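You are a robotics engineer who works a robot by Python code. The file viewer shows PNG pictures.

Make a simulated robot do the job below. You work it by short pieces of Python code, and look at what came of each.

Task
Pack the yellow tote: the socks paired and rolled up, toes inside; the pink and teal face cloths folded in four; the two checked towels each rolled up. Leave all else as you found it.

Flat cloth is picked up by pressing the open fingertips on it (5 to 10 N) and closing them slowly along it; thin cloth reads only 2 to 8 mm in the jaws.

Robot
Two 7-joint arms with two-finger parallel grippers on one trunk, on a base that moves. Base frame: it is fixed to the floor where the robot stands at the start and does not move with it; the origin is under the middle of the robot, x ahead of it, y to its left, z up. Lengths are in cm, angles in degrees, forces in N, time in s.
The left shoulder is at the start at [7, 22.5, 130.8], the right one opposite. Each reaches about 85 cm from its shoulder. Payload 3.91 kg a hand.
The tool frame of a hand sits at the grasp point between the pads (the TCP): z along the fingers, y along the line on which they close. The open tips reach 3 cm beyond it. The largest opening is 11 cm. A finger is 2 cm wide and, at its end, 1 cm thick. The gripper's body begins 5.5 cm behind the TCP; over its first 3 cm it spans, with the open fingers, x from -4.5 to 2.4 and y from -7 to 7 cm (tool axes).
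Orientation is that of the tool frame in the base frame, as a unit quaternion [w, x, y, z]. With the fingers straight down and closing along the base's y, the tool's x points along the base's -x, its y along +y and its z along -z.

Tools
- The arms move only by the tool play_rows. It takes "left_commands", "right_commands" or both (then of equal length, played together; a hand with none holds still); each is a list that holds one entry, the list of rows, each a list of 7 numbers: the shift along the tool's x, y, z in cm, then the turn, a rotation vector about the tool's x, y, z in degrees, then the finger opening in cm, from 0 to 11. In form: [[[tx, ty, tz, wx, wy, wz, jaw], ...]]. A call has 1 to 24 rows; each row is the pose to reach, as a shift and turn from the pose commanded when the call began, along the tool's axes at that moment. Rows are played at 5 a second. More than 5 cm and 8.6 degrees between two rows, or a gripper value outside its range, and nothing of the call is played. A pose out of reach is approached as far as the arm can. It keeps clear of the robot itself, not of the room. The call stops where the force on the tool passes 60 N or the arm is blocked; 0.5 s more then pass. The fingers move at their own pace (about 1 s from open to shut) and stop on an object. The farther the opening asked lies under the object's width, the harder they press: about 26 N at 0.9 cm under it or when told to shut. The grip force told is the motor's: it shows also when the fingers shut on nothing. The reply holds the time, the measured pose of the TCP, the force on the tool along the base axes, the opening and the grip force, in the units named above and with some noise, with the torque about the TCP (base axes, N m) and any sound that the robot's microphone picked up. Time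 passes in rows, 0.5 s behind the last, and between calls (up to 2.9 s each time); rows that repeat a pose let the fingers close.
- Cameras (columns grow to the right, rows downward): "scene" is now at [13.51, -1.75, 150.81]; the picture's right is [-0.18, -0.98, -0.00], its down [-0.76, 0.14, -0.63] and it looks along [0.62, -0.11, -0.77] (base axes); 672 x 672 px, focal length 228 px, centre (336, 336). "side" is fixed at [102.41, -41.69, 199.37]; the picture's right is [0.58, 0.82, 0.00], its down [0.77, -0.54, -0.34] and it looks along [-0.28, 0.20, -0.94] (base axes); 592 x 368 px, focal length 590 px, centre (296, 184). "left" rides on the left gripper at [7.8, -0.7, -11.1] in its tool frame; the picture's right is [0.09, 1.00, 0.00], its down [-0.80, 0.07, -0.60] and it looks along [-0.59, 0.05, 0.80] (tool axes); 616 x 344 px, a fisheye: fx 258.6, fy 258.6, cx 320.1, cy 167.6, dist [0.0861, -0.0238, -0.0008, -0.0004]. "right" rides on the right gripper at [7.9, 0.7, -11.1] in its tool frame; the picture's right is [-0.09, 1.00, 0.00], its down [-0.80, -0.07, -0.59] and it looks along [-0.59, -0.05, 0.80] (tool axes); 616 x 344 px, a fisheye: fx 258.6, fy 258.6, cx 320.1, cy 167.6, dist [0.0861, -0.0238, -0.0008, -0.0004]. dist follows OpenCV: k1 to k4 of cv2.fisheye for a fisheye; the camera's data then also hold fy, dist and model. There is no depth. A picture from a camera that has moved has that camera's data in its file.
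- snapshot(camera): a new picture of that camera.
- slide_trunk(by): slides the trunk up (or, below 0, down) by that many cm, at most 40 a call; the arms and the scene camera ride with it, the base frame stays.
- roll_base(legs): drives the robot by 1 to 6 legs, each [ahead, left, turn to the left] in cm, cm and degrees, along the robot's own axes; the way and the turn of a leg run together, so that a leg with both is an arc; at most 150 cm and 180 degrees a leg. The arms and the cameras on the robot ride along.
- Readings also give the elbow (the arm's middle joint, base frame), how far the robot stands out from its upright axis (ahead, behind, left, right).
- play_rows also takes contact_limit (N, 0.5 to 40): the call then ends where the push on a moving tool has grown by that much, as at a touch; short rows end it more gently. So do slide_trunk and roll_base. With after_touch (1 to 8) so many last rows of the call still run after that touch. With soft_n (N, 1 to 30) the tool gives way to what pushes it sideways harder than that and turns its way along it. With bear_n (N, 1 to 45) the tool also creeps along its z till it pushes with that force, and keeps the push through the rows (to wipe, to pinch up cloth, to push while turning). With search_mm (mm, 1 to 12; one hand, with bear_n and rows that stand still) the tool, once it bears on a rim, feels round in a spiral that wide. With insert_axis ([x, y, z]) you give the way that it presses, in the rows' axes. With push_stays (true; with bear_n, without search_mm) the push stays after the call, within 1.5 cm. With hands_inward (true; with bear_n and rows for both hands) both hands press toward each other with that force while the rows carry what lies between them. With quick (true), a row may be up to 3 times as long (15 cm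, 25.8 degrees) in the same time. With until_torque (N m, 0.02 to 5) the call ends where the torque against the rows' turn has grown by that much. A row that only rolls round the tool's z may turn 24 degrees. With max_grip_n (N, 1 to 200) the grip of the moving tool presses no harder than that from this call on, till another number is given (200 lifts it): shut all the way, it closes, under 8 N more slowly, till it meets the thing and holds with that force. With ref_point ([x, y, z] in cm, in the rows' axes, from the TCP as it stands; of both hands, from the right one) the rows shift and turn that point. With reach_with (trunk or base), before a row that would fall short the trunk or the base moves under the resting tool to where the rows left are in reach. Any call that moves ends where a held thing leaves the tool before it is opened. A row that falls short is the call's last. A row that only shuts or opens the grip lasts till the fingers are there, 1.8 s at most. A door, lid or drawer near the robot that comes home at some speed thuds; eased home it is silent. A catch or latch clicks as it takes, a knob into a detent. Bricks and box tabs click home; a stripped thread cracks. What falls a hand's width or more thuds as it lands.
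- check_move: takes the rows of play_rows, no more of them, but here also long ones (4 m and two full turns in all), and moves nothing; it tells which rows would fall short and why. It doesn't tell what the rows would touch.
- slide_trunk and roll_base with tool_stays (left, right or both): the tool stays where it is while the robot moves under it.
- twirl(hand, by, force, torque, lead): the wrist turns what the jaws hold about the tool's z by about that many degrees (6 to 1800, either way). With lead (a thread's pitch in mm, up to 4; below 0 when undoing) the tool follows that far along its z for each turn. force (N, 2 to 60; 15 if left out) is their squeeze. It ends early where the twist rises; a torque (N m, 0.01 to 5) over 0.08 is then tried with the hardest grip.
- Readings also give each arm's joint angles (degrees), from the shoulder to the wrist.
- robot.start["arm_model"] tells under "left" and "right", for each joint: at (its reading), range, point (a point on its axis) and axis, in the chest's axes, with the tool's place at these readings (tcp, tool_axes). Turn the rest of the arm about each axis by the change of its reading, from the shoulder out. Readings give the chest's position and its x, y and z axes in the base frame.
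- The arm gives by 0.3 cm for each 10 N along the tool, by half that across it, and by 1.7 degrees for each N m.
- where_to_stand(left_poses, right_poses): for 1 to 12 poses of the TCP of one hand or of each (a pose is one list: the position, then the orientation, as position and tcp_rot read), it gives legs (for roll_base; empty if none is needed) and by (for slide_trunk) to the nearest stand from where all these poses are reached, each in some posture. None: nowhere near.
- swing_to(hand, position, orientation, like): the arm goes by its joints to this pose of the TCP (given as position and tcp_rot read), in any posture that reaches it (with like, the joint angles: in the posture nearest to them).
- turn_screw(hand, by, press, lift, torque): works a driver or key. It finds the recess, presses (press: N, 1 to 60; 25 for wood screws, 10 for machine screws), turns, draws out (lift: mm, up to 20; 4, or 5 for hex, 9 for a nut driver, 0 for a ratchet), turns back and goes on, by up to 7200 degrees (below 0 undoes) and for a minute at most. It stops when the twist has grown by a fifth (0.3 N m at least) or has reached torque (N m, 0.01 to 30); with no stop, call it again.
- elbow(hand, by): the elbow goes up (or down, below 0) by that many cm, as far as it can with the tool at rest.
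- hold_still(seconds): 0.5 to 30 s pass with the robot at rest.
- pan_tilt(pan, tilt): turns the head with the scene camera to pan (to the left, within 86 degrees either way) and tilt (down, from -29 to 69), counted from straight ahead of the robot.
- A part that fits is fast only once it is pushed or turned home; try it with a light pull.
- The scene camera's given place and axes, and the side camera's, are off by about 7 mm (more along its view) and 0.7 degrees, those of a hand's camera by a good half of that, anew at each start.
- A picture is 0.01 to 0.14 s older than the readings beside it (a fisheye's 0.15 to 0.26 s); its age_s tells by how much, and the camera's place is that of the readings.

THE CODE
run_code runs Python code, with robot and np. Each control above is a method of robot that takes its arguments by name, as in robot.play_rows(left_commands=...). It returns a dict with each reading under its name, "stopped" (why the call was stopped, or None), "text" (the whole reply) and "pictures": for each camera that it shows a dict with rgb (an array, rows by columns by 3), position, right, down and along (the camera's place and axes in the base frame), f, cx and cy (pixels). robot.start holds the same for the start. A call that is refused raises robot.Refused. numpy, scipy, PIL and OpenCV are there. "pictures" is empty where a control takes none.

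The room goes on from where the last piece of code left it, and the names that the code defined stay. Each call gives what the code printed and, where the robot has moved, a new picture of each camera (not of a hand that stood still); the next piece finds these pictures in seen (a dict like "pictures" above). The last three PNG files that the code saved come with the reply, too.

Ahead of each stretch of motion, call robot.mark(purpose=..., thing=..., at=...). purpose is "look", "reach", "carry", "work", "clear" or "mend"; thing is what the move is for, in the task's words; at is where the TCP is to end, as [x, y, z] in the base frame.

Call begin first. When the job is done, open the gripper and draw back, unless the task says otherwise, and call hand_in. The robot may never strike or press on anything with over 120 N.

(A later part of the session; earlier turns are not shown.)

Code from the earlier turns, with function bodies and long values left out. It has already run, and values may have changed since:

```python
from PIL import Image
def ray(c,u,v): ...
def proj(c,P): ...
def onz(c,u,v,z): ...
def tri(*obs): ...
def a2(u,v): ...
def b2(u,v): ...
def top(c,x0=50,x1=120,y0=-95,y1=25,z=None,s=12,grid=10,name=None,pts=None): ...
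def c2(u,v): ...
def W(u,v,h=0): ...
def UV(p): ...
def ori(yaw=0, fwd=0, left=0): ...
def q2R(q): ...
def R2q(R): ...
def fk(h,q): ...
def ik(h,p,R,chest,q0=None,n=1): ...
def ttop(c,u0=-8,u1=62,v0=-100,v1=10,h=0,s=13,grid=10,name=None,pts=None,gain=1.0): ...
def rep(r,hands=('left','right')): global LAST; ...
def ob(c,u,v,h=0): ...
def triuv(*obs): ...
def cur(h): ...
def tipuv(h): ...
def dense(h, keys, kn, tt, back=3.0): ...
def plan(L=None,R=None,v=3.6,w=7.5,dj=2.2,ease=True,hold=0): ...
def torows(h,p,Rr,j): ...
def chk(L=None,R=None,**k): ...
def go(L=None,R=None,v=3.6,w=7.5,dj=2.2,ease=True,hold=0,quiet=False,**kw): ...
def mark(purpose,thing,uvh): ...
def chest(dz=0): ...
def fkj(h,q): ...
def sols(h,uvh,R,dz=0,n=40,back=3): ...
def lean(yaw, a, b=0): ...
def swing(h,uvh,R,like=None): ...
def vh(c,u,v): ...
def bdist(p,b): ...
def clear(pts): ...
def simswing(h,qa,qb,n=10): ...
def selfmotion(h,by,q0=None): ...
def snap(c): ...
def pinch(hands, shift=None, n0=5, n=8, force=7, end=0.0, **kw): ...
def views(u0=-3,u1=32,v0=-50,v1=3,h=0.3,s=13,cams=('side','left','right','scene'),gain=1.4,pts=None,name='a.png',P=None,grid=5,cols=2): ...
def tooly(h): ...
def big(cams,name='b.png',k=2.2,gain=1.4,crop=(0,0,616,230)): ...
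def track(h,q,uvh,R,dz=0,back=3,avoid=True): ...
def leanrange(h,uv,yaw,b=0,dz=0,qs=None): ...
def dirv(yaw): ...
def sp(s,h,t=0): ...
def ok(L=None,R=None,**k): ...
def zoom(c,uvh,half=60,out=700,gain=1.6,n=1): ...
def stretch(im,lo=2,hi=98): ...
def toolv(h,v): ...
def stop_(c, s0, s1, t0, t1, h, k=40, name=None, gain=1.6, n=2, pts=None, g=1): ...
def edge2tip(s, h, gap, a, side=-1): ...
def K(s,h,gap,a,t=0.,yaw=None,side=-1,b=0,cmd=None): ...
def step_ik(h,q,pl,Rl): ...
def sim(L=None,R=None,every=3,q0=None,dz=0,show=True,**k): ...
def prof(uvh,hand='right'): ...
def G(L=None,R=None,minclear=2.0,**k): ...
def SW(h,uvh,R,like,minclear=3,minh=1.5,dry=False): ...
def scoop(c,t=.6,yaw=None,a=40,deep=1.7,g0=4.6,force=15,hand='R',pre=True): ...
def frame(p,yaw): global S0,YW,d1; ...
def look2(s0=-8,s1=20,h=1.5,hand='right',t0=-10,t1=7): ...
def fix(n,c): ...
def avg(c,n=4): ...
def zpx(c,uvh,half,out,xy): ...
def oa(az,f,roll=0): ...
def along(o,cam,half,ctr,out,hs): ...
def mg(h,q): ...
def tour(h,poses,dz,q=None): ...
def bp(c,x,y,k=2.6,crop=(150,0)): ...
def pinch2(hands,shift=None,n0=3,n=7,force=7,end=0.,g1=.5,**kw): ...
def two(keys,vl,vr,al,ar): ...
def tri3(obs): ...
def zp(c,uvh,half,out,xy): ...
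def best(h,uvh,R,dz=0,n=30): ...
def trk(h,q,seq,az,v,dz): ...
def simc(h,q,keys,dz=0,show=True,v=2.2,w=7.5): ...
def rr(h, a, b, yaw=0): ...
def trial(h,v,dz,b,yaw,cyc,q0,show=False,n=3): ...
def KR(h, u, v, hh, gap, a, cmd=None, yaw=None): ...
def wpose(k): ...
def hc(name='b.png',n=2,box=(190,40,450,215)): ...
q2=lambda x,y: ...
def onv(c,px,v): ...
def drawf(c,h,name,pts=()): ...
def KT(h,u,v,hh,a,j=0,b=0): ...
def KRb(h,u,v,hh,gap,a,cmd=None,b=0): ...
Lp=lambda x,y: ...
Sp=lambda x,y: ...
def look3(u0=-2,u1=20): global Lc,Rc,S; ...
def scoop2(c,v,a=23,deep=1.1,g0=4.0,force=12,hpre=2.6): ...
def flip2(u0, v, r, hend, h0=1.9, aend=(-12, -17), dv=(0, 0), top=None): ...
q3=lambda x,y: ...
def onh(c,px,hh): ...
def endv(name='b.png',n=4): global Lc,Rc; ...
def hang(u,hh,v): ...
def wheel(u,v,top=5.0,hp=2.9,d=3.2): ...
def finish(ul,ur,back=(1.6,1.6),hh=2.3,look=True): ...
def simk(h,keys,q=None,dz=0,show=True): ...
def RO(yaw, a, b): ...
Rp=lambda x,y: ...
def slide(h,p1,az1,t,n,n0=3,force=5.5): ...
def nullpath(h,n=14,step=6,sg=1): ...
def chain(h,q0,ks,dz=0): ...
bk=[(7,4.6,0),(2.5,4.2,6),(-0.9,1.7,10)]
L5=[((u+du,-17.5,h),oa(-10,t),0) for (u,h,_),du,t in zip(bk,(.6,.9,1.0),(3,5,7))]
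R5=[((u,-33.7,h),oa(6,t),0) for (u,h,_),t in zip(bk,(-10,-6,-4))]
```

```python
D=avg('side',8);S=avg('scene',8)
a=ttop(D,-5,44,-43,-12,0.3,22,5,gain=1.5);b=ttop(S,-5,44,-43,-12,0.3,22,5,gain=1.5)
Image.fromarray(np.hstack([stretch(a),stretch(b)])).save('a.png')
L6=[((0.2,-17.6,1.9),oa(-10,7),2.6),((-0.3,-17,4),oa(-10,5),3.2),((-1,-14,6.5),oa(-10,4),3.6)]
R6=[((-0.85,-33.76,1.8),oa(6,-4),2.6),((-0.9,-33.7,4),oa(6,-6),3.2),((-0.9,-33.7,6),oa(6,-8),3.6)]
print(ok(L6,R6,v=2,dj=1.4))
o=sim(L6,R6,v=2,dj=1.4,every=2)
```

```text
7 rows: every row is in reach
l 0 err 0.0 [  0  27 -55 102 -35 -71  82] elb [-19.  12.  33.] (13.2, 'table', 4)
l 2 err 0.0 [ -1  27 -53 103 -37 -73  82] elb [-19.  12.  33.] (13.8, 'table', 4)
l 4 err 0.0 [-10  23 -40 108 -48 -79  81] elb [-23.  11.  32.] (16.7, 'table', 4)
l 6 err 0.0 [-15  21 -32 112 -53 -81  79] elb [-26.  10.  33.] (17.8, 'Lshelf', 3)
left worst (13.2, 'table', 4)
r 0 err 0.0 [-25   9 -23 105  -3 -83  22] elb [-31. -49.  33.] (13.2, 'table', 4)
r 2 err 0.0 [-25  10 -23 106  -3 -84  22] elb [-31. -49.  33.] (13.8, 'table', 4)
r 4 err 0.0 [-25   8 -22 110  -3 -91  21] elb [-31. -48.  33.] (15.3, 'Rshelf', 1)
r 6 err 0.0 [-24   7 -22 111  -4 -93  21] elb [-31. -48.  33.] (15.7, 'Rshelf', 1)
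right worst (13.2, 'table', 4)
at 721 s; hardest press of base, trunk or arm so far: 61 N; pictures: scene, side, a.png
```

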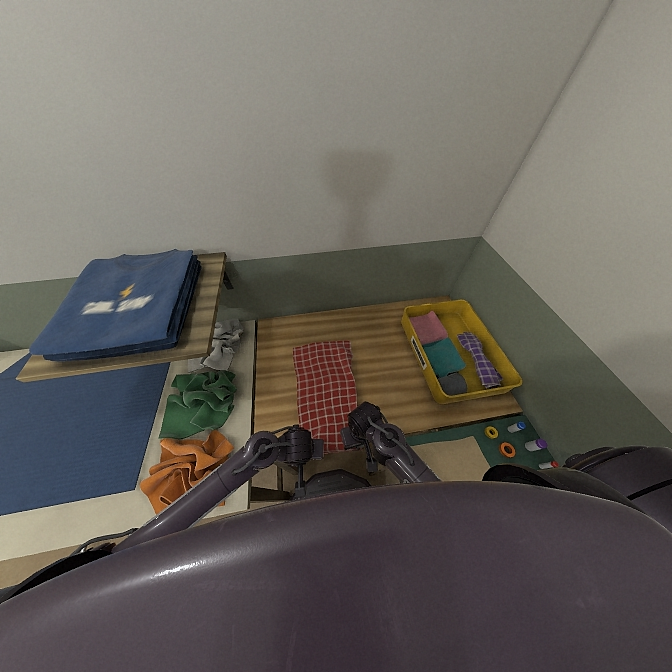

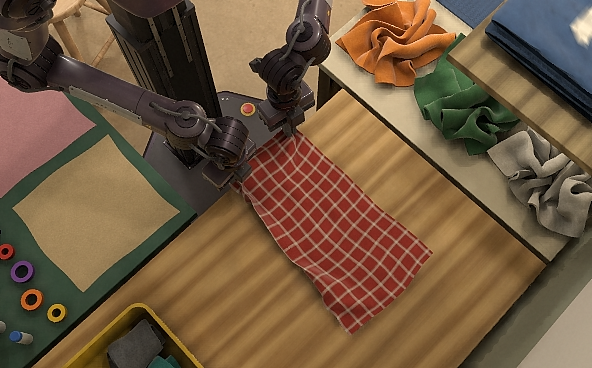

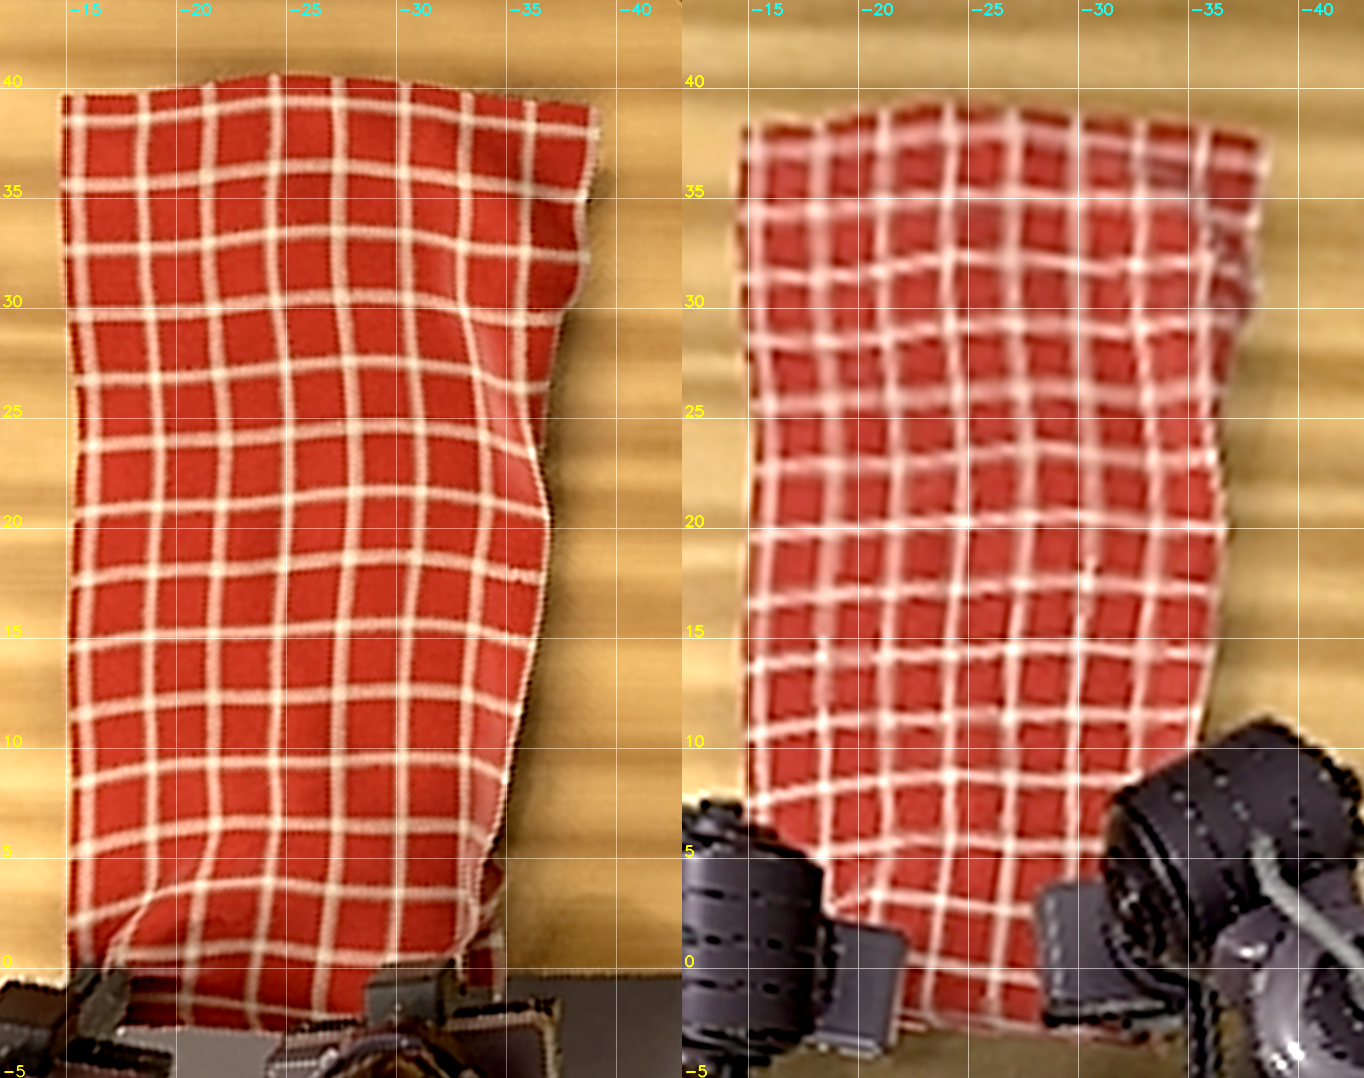

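```python
mark('clear','red checked towel',(-1,-24,6))
r=G(L6,R6,v=2,dj=1.4)
hc(box=(170,10,470,215))
D=avg('side',6);S=avg('scene',6)
a=ttop(D,-7,44,-43,-12,0.3,21,5,gain=1.5);b=ttop(S,-7,44,-43,-12,0.3,21,5,gain=1.5)
Image.fromarray(np.hstack([stretch(a),stretch(b)])).save('a.png')
```

```text
t=725.2 stopped=None
 left tip [ -1.11 -14.03   6.31] gap 3.48 F [1.1, -1.4, 0.0] q [-15  23 -34 113 -50 -80  79] elb [-26.  11.  33.]
 right tip [ -1.1  -33.95   5.9 ] gap 3.51 F [-0.4, -0.4, -0.4] q [-25   8 -22 112  -3 -93  21] elb [-31. -49.  33.]
 >> left joints allow a turn about the tool's z of: [350.0, -230.0] | right joints allow a turn about the tool's z of: [210.0, -190.0] | hardest press of base, trunk or arm so far: 61 N | stops so far: 4
at 725 s; hardest press of base, trunk or arm so far: 61 N; pictures: scene, right, left, side, b.png, a.png
```

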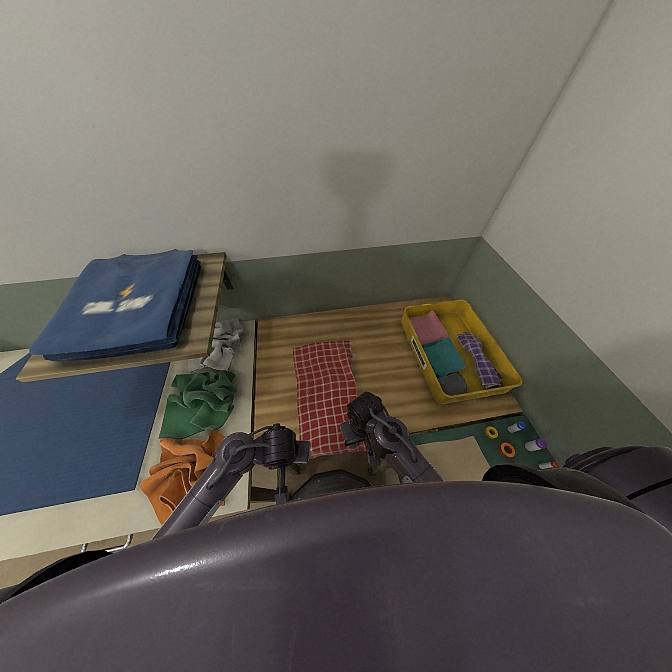

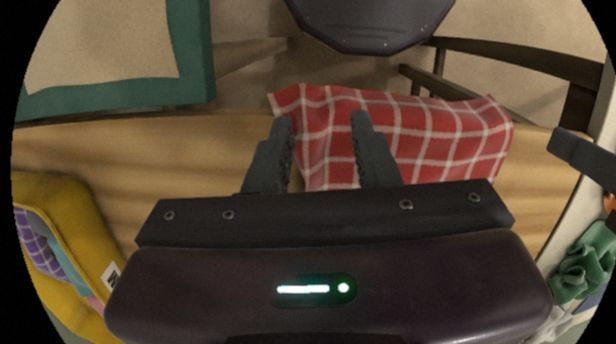

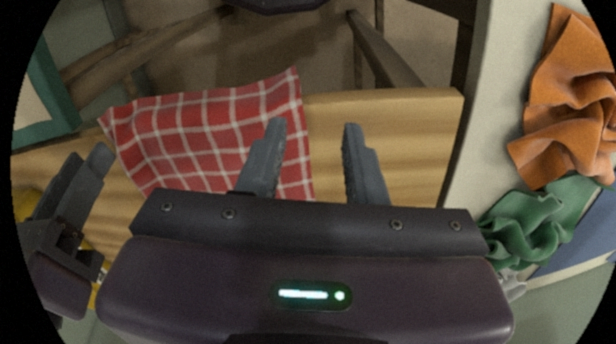

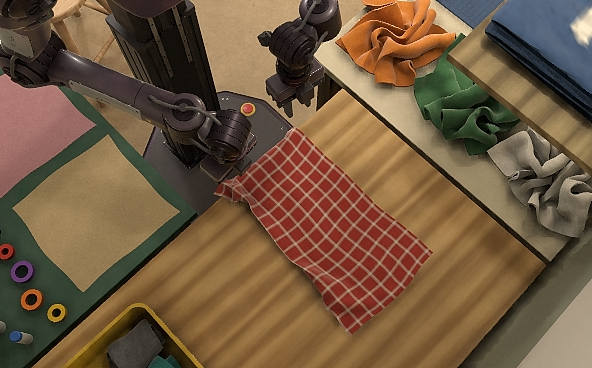

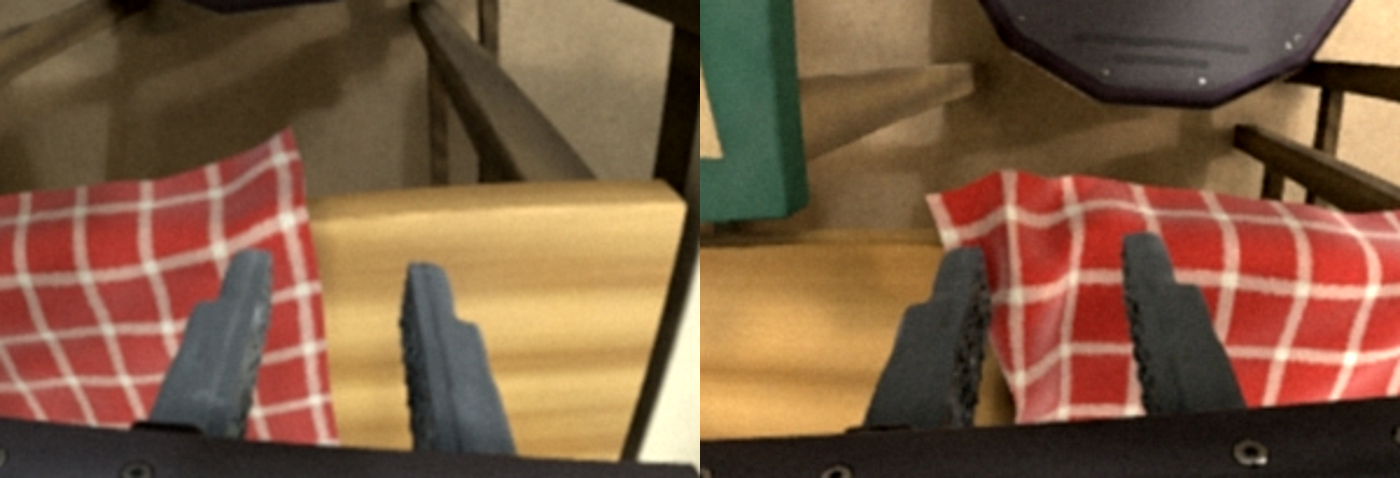

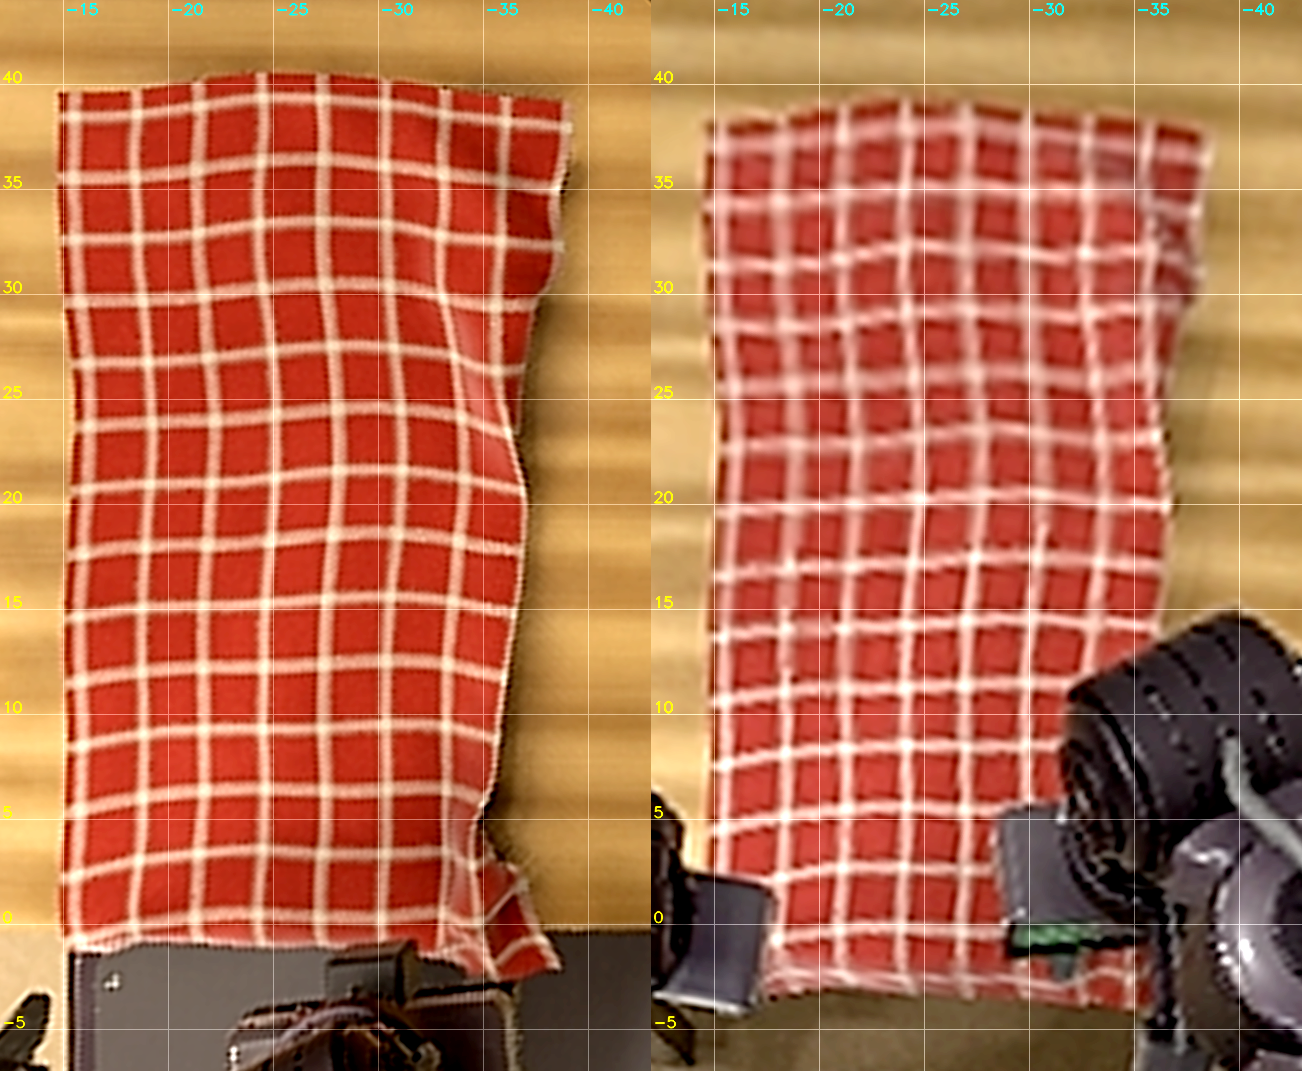

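```python
Lc=avg('left',6);Rc=avg('right',6)
a=np.array(Image.fromarray(Lc['rgb'][55:175,85:325]).resize((1440,720),Image.BICUBIC))
b=np.array(Image.fromarray(Rc['rgb'][70:160,260:500]).resize((1440,540),Image.BICUBIC))
Image.fromarray(np.vstack([stretch(a),stretch(b)])).save('b.png')
```

```text
at 725 s; hardest press of base, trunk or arm so far: 61 N; pictures: b.png
```

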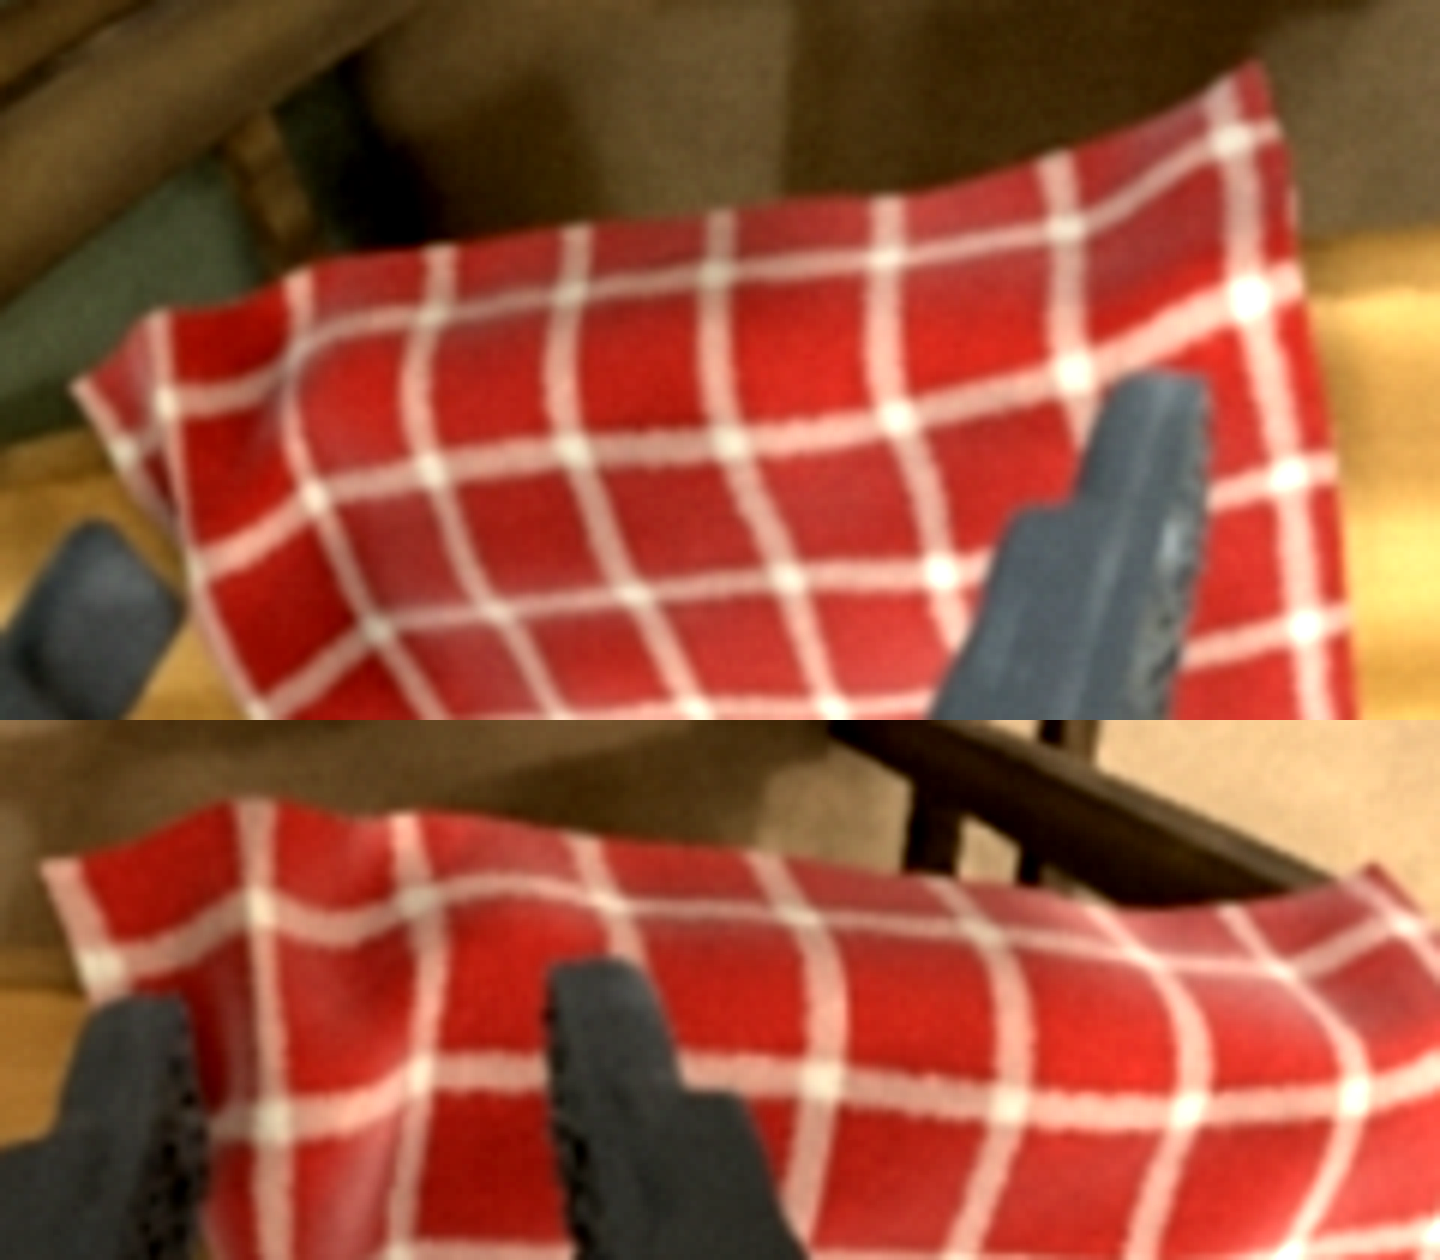

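```python
fl=lambda x,y:(85+x/6-.42,55+y/6-.42);fr=lambda x,y:(260+x/6-.42,70+(y-720)/6-.42)
hem=[((78,385),(55,862)),((158,314),(255,802)),((298,272),(405,815)),((442,247),(582,838)),((578,226),(765,855)),((722,211),(938,880)),((887,198),(1095,905)),((1055,153),(1228,905)),((1218,82),(1350,880))]
l1=[((124,453),(100,970)),((168,403),(260,908)),((298,357),(420,900)),((432,315),(612,903)),((570,292),(800,915)),((714,273),(978,930)),((886,257),(1150,960)),((1068,228),(1290,973)),((1231,140),(1405,925))]
l2=[((200,578),(275,1122)),((315,497),(420,1075)),((430,470),None),((572,452),(822,1082)),((731,442),(1010,1105)),((898,415),(1190,1108)),((1075,372),(1353,1097))]
for nm,s in (('hem',hem),('l1',l1),('l2',l2)):
    print(nm)
    for a,b in s:
        if b: print('  ',tri3([(Lc,fl(*a)),(Rc,fr(*b))]))
print('edge',onh(Lc,fl(1400,290),0),onh(Rc,fr(40,980),0),'lower',onv(Lc,fl(1400,232),-13))
```

```text
hem
   (array([ -1.95, -38.35,  -0.36]), [0.39, 0.39])
   (array([ -2.84, -35.55,  -0.44]), [0.36, 0.36])
   (array([ -2.44, -33.47,  -1.97]), [0.35, 0.35])
   (array([ -2.09, -30.76,  -2.63]), [0.34, 0.34])
   (array([ -2.02, -27.9 ,  -2.57]), [0.34, 0.34])
   (array([ -1.89, -25.12,  -2.4 ]), [0.31, 0.31])
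   (array([ -1.69, -22.33,  -2.48]), [0.34, 0.34])
   (array([ -1.86, -19.63,  -2.97]), [0.31, 0.31])
   (array([ -2.51, -17.01,  -3.47]), [0.27, 0.27])
l1
   (array([ -0.51, -37.72,  -0.08]), [0.34, 0.34])
   (array([ -1.54, -35.41,   0.39]), [0.37, 0.37])
   (array([ -1.39, -33.22,  -0.81]), [0.39, 0.39])
   (array([ -1.44, -30.42,  -1.25]), [0.33, 0.33])
   (array([ -1.43, -27.6 ,  -1.22]), [0.33, 0.33])
   (array([ -1.45, -24.86,  -1.04]), [0.34, 0.34])
   (array([ -1.3 , -21.97,  -0.97]), [0.29, 0.29])
   (array([ -1.25, -19.21,  -1.31]), [0.28, 0.28])
   (array([ -2.13, -16.71,  -1.97]), [0.3, 0.3])
l2
   (array([  1.02, -35.08,   1.93]), [0.42, 0.42])
   (array([  0.76, -33.16,   0.39]), [0.33, 0.33])
   (array([  0.51, -27.45,   0.59]), [0.31, 0.31])
   (array([  0.63, -24.58,   0.69]), [0.29, 0.29])
   (array([  0.42, -21.72,   0.82]), [0.29, 0.29])
   (array([ 1.000e-02, -1.894e+01,  8.700e-01]), [0.28, 0.28])
edge [ -0.09 -14.31   0.  ] [ -0.72 -38.62   0.  ] lower [-11.12 -13.    22.67]
at 725 s; hardest press of base, trunk or arm so far: 61 N; pictures: none, as the robot has not moved
```

```python
VL,VR=-18.4,-35.7
kR=KR('right',-5.6,VR,2.2,5.5,40);kL=KR('left',-5.6,VL,2.2,5.5,40)
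print(kR[0],kL[0])
qR=SW('right',kR[0],kR[1],[-44,13,-35,110,34,-25,-90],dry=True)
qL=SW('left',kL[0],kL[1],[-28,21,-57,106,47,-35,-86],dry=True)
for h,q0,v in (('left',qL,VL),('right',qR,VR)):
    ks=[KR(h,-5.6,v,2.2,5.5,40),KR(h,-4.6,v,-3.4,7,48),KR(h,-1.2,v,-5,7.8,50),KR(h,-2.7,v,-1.8,4.5,50),KT(h,-1.7,v,0,48)]
    chain(h,q0,ks)
```

```text
(np.float64(-3.496264833958613), np.float64(-35.589747911748134), np.float64(3.967665926637983)) (np.float64(-3.525382106477405), np.float64(-18.76581110928859), np.float64(3.967665926637983))
swing q [-50.  19. -33. 111.  32. -17. -84.] err 0.00 (10.5, 'Rshelf', 1) tips [[-1.3, -33.8, 6.0], [-1.4, -32.5, 3.7], [-1.5, -32.1, 2.2], [-1.8, -32.7, 1.8], [-2.4, -33.9, 2.3], [-3.5, -35.6, 4.0]]
swing q [-31.  22. -60. 103.  50. -25. -84.] err 0.00 (11.6, 'table', 4) tips [[-1.3, -13.9, 6.4], [-3.0, -19.7, 4.8], [-3.3, -23.4, 3.8], [-2.8, -24.4, 3.2], [-2.7, -22.7, 3.1], [-3.5, -18.8, 4.0]]
left start [-31.  22. -60. 103.  50. -25. -84.] 0.00 [-34.  10.  35.] (11.7, 'table', 4)
   [ -2.29362247 -18.80667659  -0.79899311] [-27  18 -60  87  47 -10 -74] e0.0 [-32.   8.  34.]
   [  1.26878666 -18.8353137   -2.01242667] [-23  16 -58  82  44  -9 -72] e0.0 [-30.   7.  33.]
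   [ -1.2757     -18.65114252  -0.0764    ] [-26  18 -60  87  48  -9 -74] e0.0 [-32.   8.  34.]
   [ -1.7 -18.4   0. ] [-27  19 -60  89  47 -12 -75] e0.0 [-32.   8.  34.]
{'err': np.float64(0.0), 'margin': 35, 'maxstep': 4, 'travel': 29, 'clear': (3.6, 'table', 4)}
right start [-50.  19. -33. 111.  32. -17. -84.] 0.00 [-41. -54.  41.] (10.5, 'Rshelf', 1)
   [ -2.26125245 -35.57743143  -0.79899311] [-44  15 -33  94  31  -2 -79] e0.0 [-39. -52.  38.]
   [  1.3034361  -35.56880047  -2.01242667] [-38  14 -32  90  29  -1 -78] e0.0 [-37. -51.  36.]
   [ -1.25570994 -35.62430797  -0.0764    ] [-43  16 -33  95  31   0 -79] e0.0 [-39. -52.  38.]
   [ -1.7 -35.7   0. ] [-44  16 -33  96  31  -3 -79] e0.0 [-39. -52.  38.]
{'err': np.float64(0.0), 'margin': 17, 'maxstep': 3, 'travel': 30, 'clear': (3.6, 'table', 4)}
at 725 s; hardest press of base, trunk or arm so far: 61 N; pictures: none, as the robot has not moved
```

```python
for tgt,a in (((-3.5,-35.6,7),32),((-2,-35.6,7.5),28),((-4,-35.6,6.5),25)):
    qR=SW('right',tgt,rr('right',a,0,3),[-44,13,-35,110,34,-25,-90],dry=True)
for tgt,a in (((-3.5,-13,6),35),((-3.5,-15,6),30)):
  for like in ([-28,21,-57,106,47,-35,-86],[-22,24,-55,110,25,-45,-65]):
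    qL=SW('left',tgt,rr('left',a,0,-10),like,dry=True)
```

```text
swing q [-52.  19. -32. 120.  34. -32. -90.] err 0.00 (10.6, 'Rshelf', 1) tips [[-1.3, -33.8, 6.0], [-1.8, -32.7, 4.8], [-2.1, -32.4, 4.2], [-2.4, -32.8, 4.4], [-2.8, -33.9, 5.3], [-3.5, -35.6, 7.0]]
swing q [-48.  17. -31. 122.  33. -41. -92.] err 0.00 (11.2, 'Rshelf', 1) tips [[-1.3, -33.8, 6.0], [-1.5, -32.8, 5.2], [-1.6, -32.5, 4.9], [-1.6, -32.9, 5.3], [-1.7, -33.9, 6.1], [-2.0, -35.6, 7.5]]
swing q [-50.  17. -31. 121.  33. -42. -92.] err 0.00 (11.3, 'Rshelf', 1) tips [[-1.3, -33.8, 6.0], [-1.9, -32.9, 5.0], [-2.4, -32.5, 4.6], [-2.8, -32.9, 4.7], [-3.3, -34.0, 5.3], [-4.0, -35.6, 6.5]]
swing q [-34.  32. -54. 115.  45. -33. -81.] err 0.00 (14.4, 'table', 4) tips [[-1.3, -13.9, 6.4], [-2.9, -17.7, 5.4], [-3.3, -19.8, 4.9], [-3.0, -19.7, 4.7], [-2.9, -17.4, 5.0], [-3.5, -13.0, 6.0]]
swing q [-29.  35. -61. 114.  49. -35. -77.] err 0.00 (14.4, 'table', 4) tips [[-1.3, -13.9, 6.4], [-2.7, -17.6, 5.4], [-3.1, -19.6, 4.8], [-2.9, -19.6, 4.7], [-2.9, -17.4, 5.0], [-3.5, -13.0, 6.0]]
swing q [-32.  27. -55. 115.  47. -41. -86.] err 0.00 (15.2, 'table', 4) tips [[-1.3, -13.9, 6.4], [-2.6, -17.9, 5.7], [-2.8, -20.3, 5.4], [-2.6, -20.7, 5.3], [-2.6, -18.9, 5.5], [-3.5, -15.0, 6.0]]
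swing q [-26.  32. -62. 114.  50. -44. -81.] err 0.01 (15.2, 'table', 4) tips [[-1.3, -13.9, 6.4], [-2.3, -17.7, 5.7], [-2.6, -20.0, 5.3], [-2.5, -20.4, 5.2], [-2.6, -18.7, 5.4], [-3.5, -15.0, 6.0]]
at 725 s; hardest press of base, trunk or arm so far: 61 N; pictures: none, as the robot has not moved
```

```python
mark('reach','red checked towel: near hem, right end',(-4,-35.6,6.5))
r=SW('right',(-4,-35.6,6.5),rr('right',25,0,3),[-44,13,-35,110,34,-25,-90])
mark('reach','red checked towel: near hem, left end',(-3.5,-14.5,6))
r=SW('left',(-3.5,-14.5,6),rr('left',30,0,-10),[-28,21,-57,106,47,-35,-86])
```

```text
swing q [-50.  17. -31. 121.  33. -42. -92.] err 0.00 (11.3, 'Rshelf', 1) tips [[-1.3, -33.8, 6.0], [-1.9, -32.9, 5.0], [-2.4, -32.5, 4.6], [-2.8, -32.9, 4.7], [-3.3, -34.0, 5.3], [-4.0, -35.6, 6.5]]
t=728.3 stopped=None
 right tip [ -3.99 -35.65   6.55] gap 3.51 F [-0.6, 1.1, -0.9] q [-49  18 -32 121  34 -42 -91] elb [-40. -54.  40.]
 >> hardest press of base, trunk or arm so far: 61 N | stops so far: 4
swing q [-33.  28. -54. 115.  46. -41. -85.] err 0.00 (15.2, 'table', 4) tips [[-1.4, -13.9, 6.5], [-2.6, -17.7, 5.7], [-2.9, -20.0, 5.4], [-2.7, -20.3, 5.3], [-2.7, -18.4, 5.4], [-3.5, -14.5, 6.0]]
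t=732.8 stopped=None
 left tip [ -3.53 -14.46   6.  ] gap 3.48 F [0.0, -3.7, -0.5] q [-33  29 -54 115  46 -41 -84] elb [-34.  13.  37.]
 >> hardest press of base, trunk or arm so far: 61 N | stops so far: 4
at 733 s; hardest press of base, trunk or arm so far: 61 N; pictures: scene, right, left, side
```

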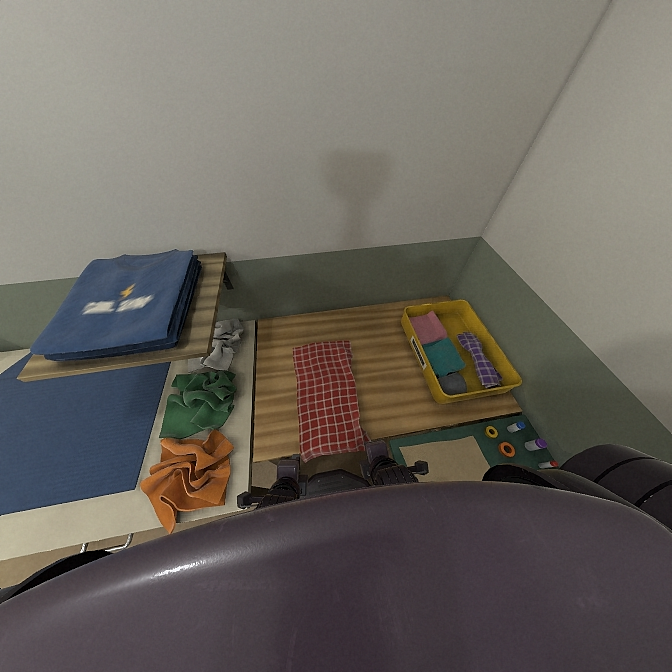

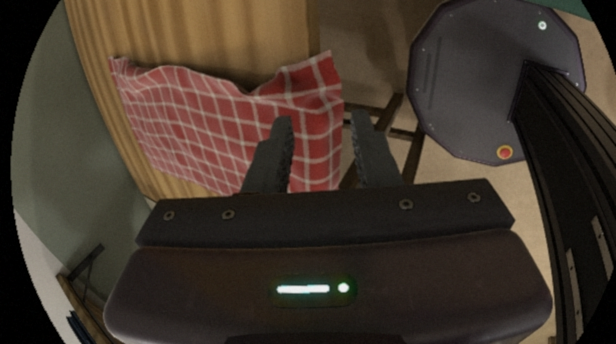

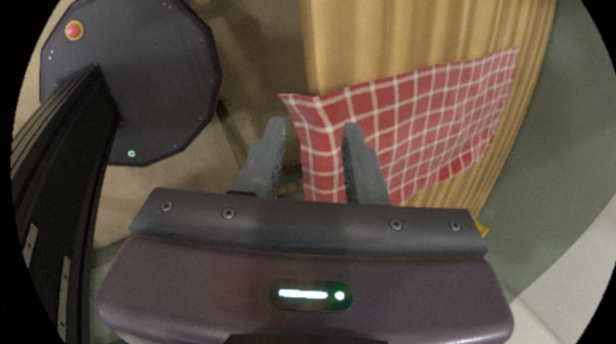

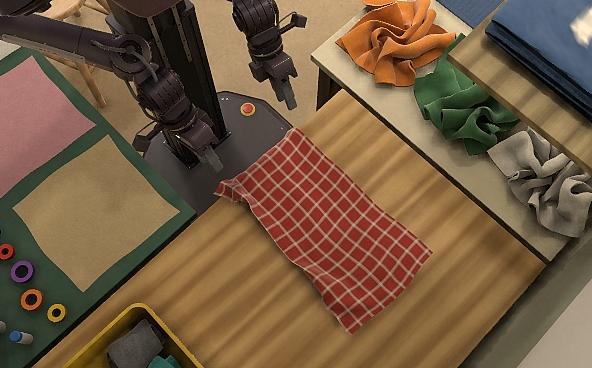

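```python
Rc=avg('right',6);Lc=avg('left',6)
b=np.array(Image.fromarray(Rc['rgb'][35:155,100:360]).resize((1430,660),Image.BICUBIC))
a=np.array(Image.fromarray(Lc['rgb'][60:180,230:490]).resize((1430,660),Image.BICUBIC))
Image.fromarray(np.vstack([stretch(b),stretch(a)])).save('b.png')
VL,VR=-18.3,-35.7
L7=[KR('left',-5.8,VL+.5,0.5,6,40),KR('left',-4.6,VL,-3.6,7.2,48),KR('left',-3.6,VL,-4.6,7.6,50)]
R7=[KR('right',-6,VR,1.5,5,35),KR('right',-5,VR,-1.6,6,43),KR('right',-3.9,VR,-2.6,6.8,46)]
print(ok(L7,R7,v=2));o=sim(L7,R7,v=2,every=2)
```

```text
7 rows: every row is in reach
l 0 err 0.0 [-32  27 -56 113  47 -39 -85] elb [-34.  12.  37.] (14.6, 'table', 4)
l 2 err 0.0 [-31  23 -59 103  48 -27 -82] elb [-34.  10.  35.] (11.4, 'table', 4)
l 4 err 0.0 [-28  19 -60  91  47 -14 -76] elb [-33.   8.  34.] (6.9, 'table', 4)
l 6 err 0.0 [-25  17 -59  83  46  -7 -72] elb [-32.   7.  34.] (4.1, 'table', 4)
left worst (4.1, 'table', 4)
r 0 err 0.0 [-49  19 -32 120  33 -39 -89] elb [-41. -53.  40.] (10.4, 'Rshelf', 1)
r 2 err 0.0 [-49  19 -32 113  32 -28 -85] elb [-41. -54.  40.] (10.3, 'Rshelf', 1)
r 4 err 0.0 [-47  18 -33 104  31 -15 -81] elb [-40. -53.  39.] (8.9, 'table', 4)
r 6 err 0.0 [-43  16 -33  97  31  -7 -79] elb [-39. -52.  38.] (6.4, 'table', 4)
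right worst (6.4, 'table', 4)
at 733 s; hardest press of base, trunk or arm so far: 61 N; pictures: scene, side, b.png
```

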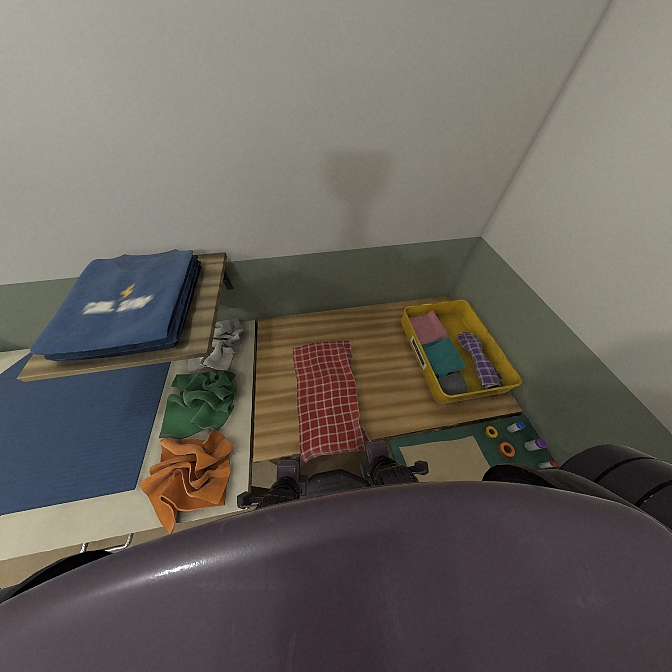

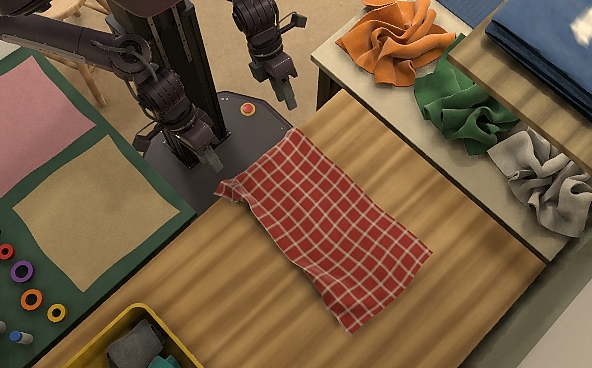

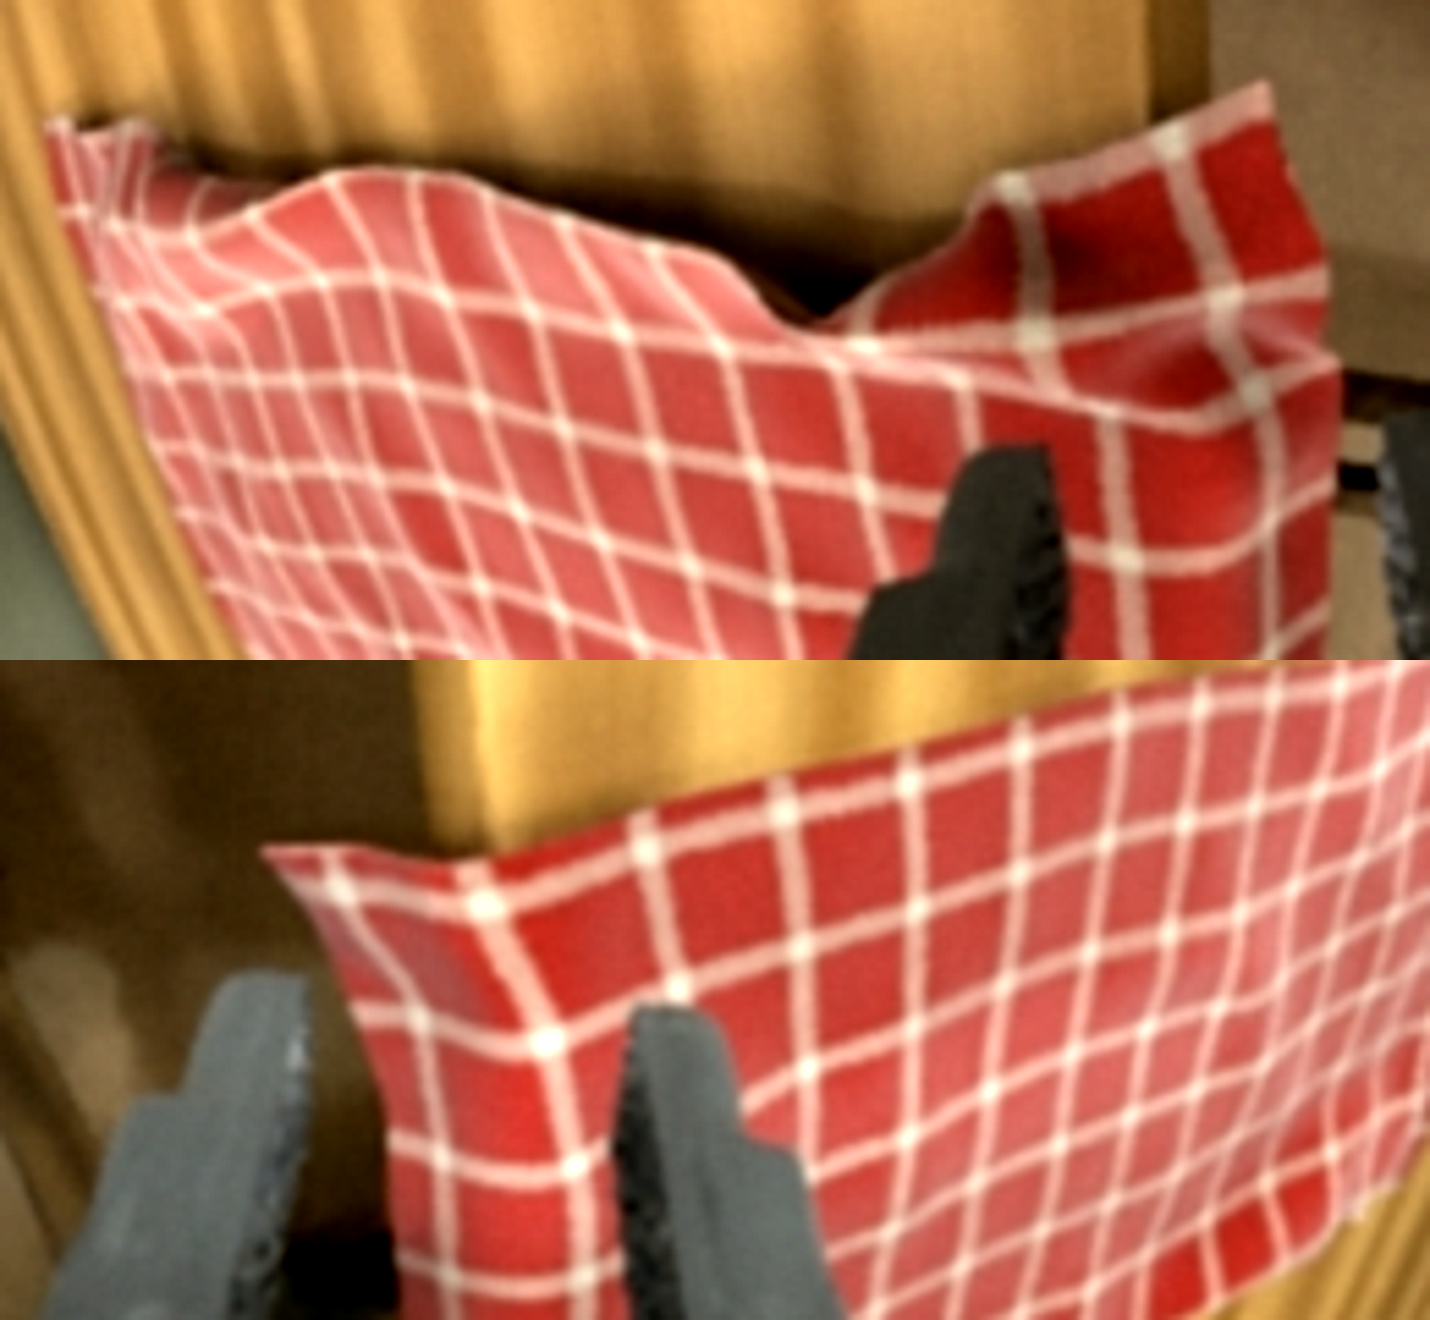

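```python
mark('reach','red checked towel: near hem',(-1.5,-27,-0.5))
r=G(L7,R7,v=2)
def sideview(name='b.png',n=4,box=(225,50,405,185)):
    global Lc,Rc
    Lc=avg('left',n);Rc=avg('right',n);k=4
    ims=[]
    for c,h in ((Lc,'left'),(Rc,'right')):
        im=stretch(np.array(Image.fromarray(c['rgb'][box[1]:box[3],box[0]:box[2]]).resize(((box[2]-box[0])*k,(box[3]-box[1])*k),Image.BICUBIC)),.5,99.5).copy()
        ims.append(im)
    Image.fromarray(np.hstack(ims)).save(name)
sideview()
```

```text
t=735.5 stopped=None
 left tip [ -1.2  -18.77  -1.71] gap 7.71 F [-0.8, -3.1, 0.8] q [-26  17 -59  83  47  -7 -72] elb [-32.   7.  34.]
 right tip [ -1.54 -35.6   -0.16] gap 6.79 F [-1.8, 0.2, -0.5] q [-43  17 -34  97  32  -7 -79] elb [-38. -53.  38.]
 >> left joints allow a turn about the tool's z of: [150.0, -160.0] | right joints allow a turn about the tool's z of: [120.0, -120.0] | hardest press of base, trunk or arm so far: 61 N | stops so far: 4
at 736 s; hardest press of base, trunk or arm so far: 61 N; pictures: scene, right, left, side, b.png
```

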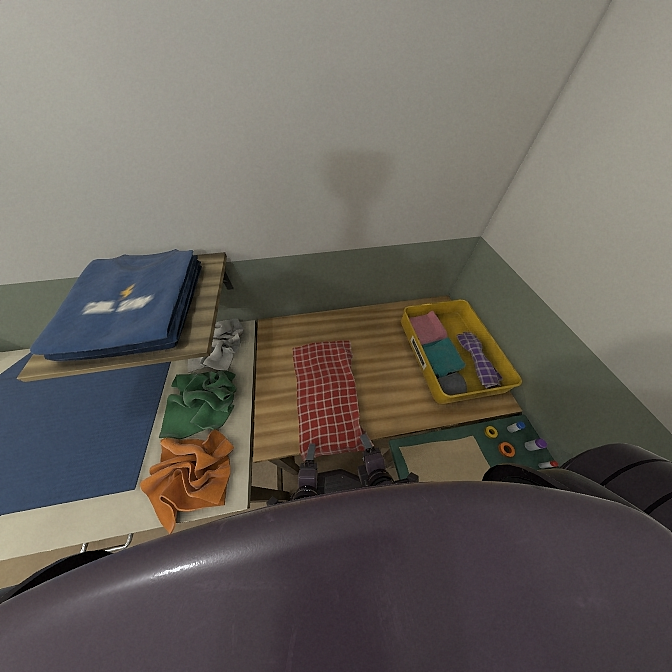

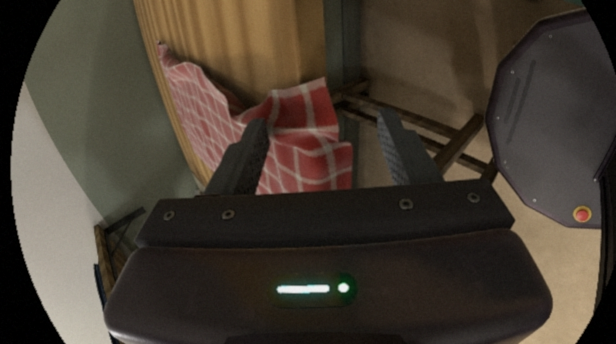

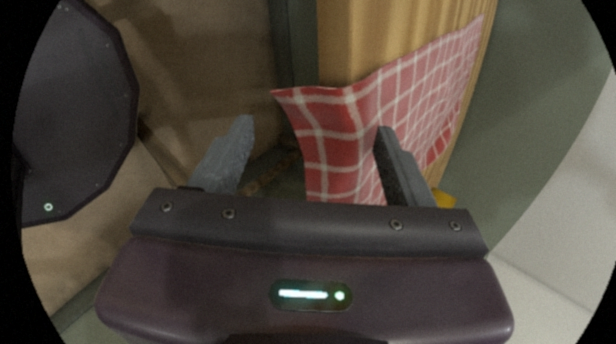

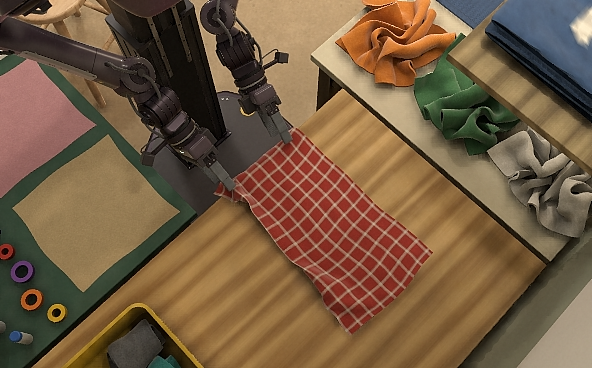

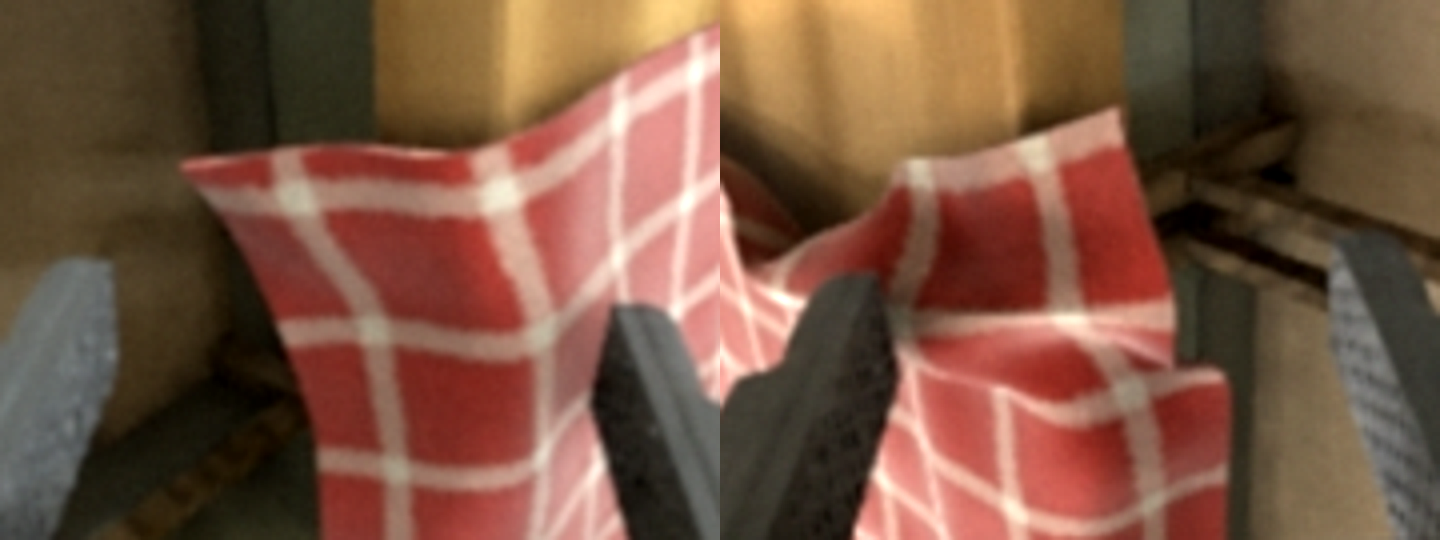

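```python
L8=[KR('left',-1.3,VL,-4.9,7.8,50),KR('left',-1.2,VL,-4.1,7.2,50),KR('left',-2.2,VL,-3.1,6.1,50),KR('left',-2.6,VL,-1.8,4.7,50)]
R8=[KR('right',-1.5,VR,-2.7,7.2,46),KR('right',-1.3,VR,-2.1,6.5,46),KR('right',-1.4,VR,-1.5,5.7,46),KR('right',-1.5,VR,-1.0,5.0,46)]
r=G(L8,R8,v=.9,dj=.9,contact_limit=12)
sideview()
```

```text
t=738.6 stopped=None
 left tip [-1.040e+00 -1.853e+01 -1.000e-02] gap 4.70 F [0.3, -2.8, 0.6] q [-27  19 -60  88  47  -9 -74] elb [-32.   8.  34.]
 right tip [  0.27 -35.58   0.75] gap 4.90 F [0.1, 0.1, -0.9] q [-42  17 -34  99  32  -9 -80] elb [-38. -53.  38.]
 >> left joints allow a turn about the tool's z of: [140.0, -180.0] | right joints allow a turn about the tool's z of: [120.0, -120.0] | hardest press of base, trunk or arm so far: 61 N | stops so far: 4
at 739 s; hardest press of base, trunk or arm so far: 61 N; pictures: scene, right, left, side, b.png
```

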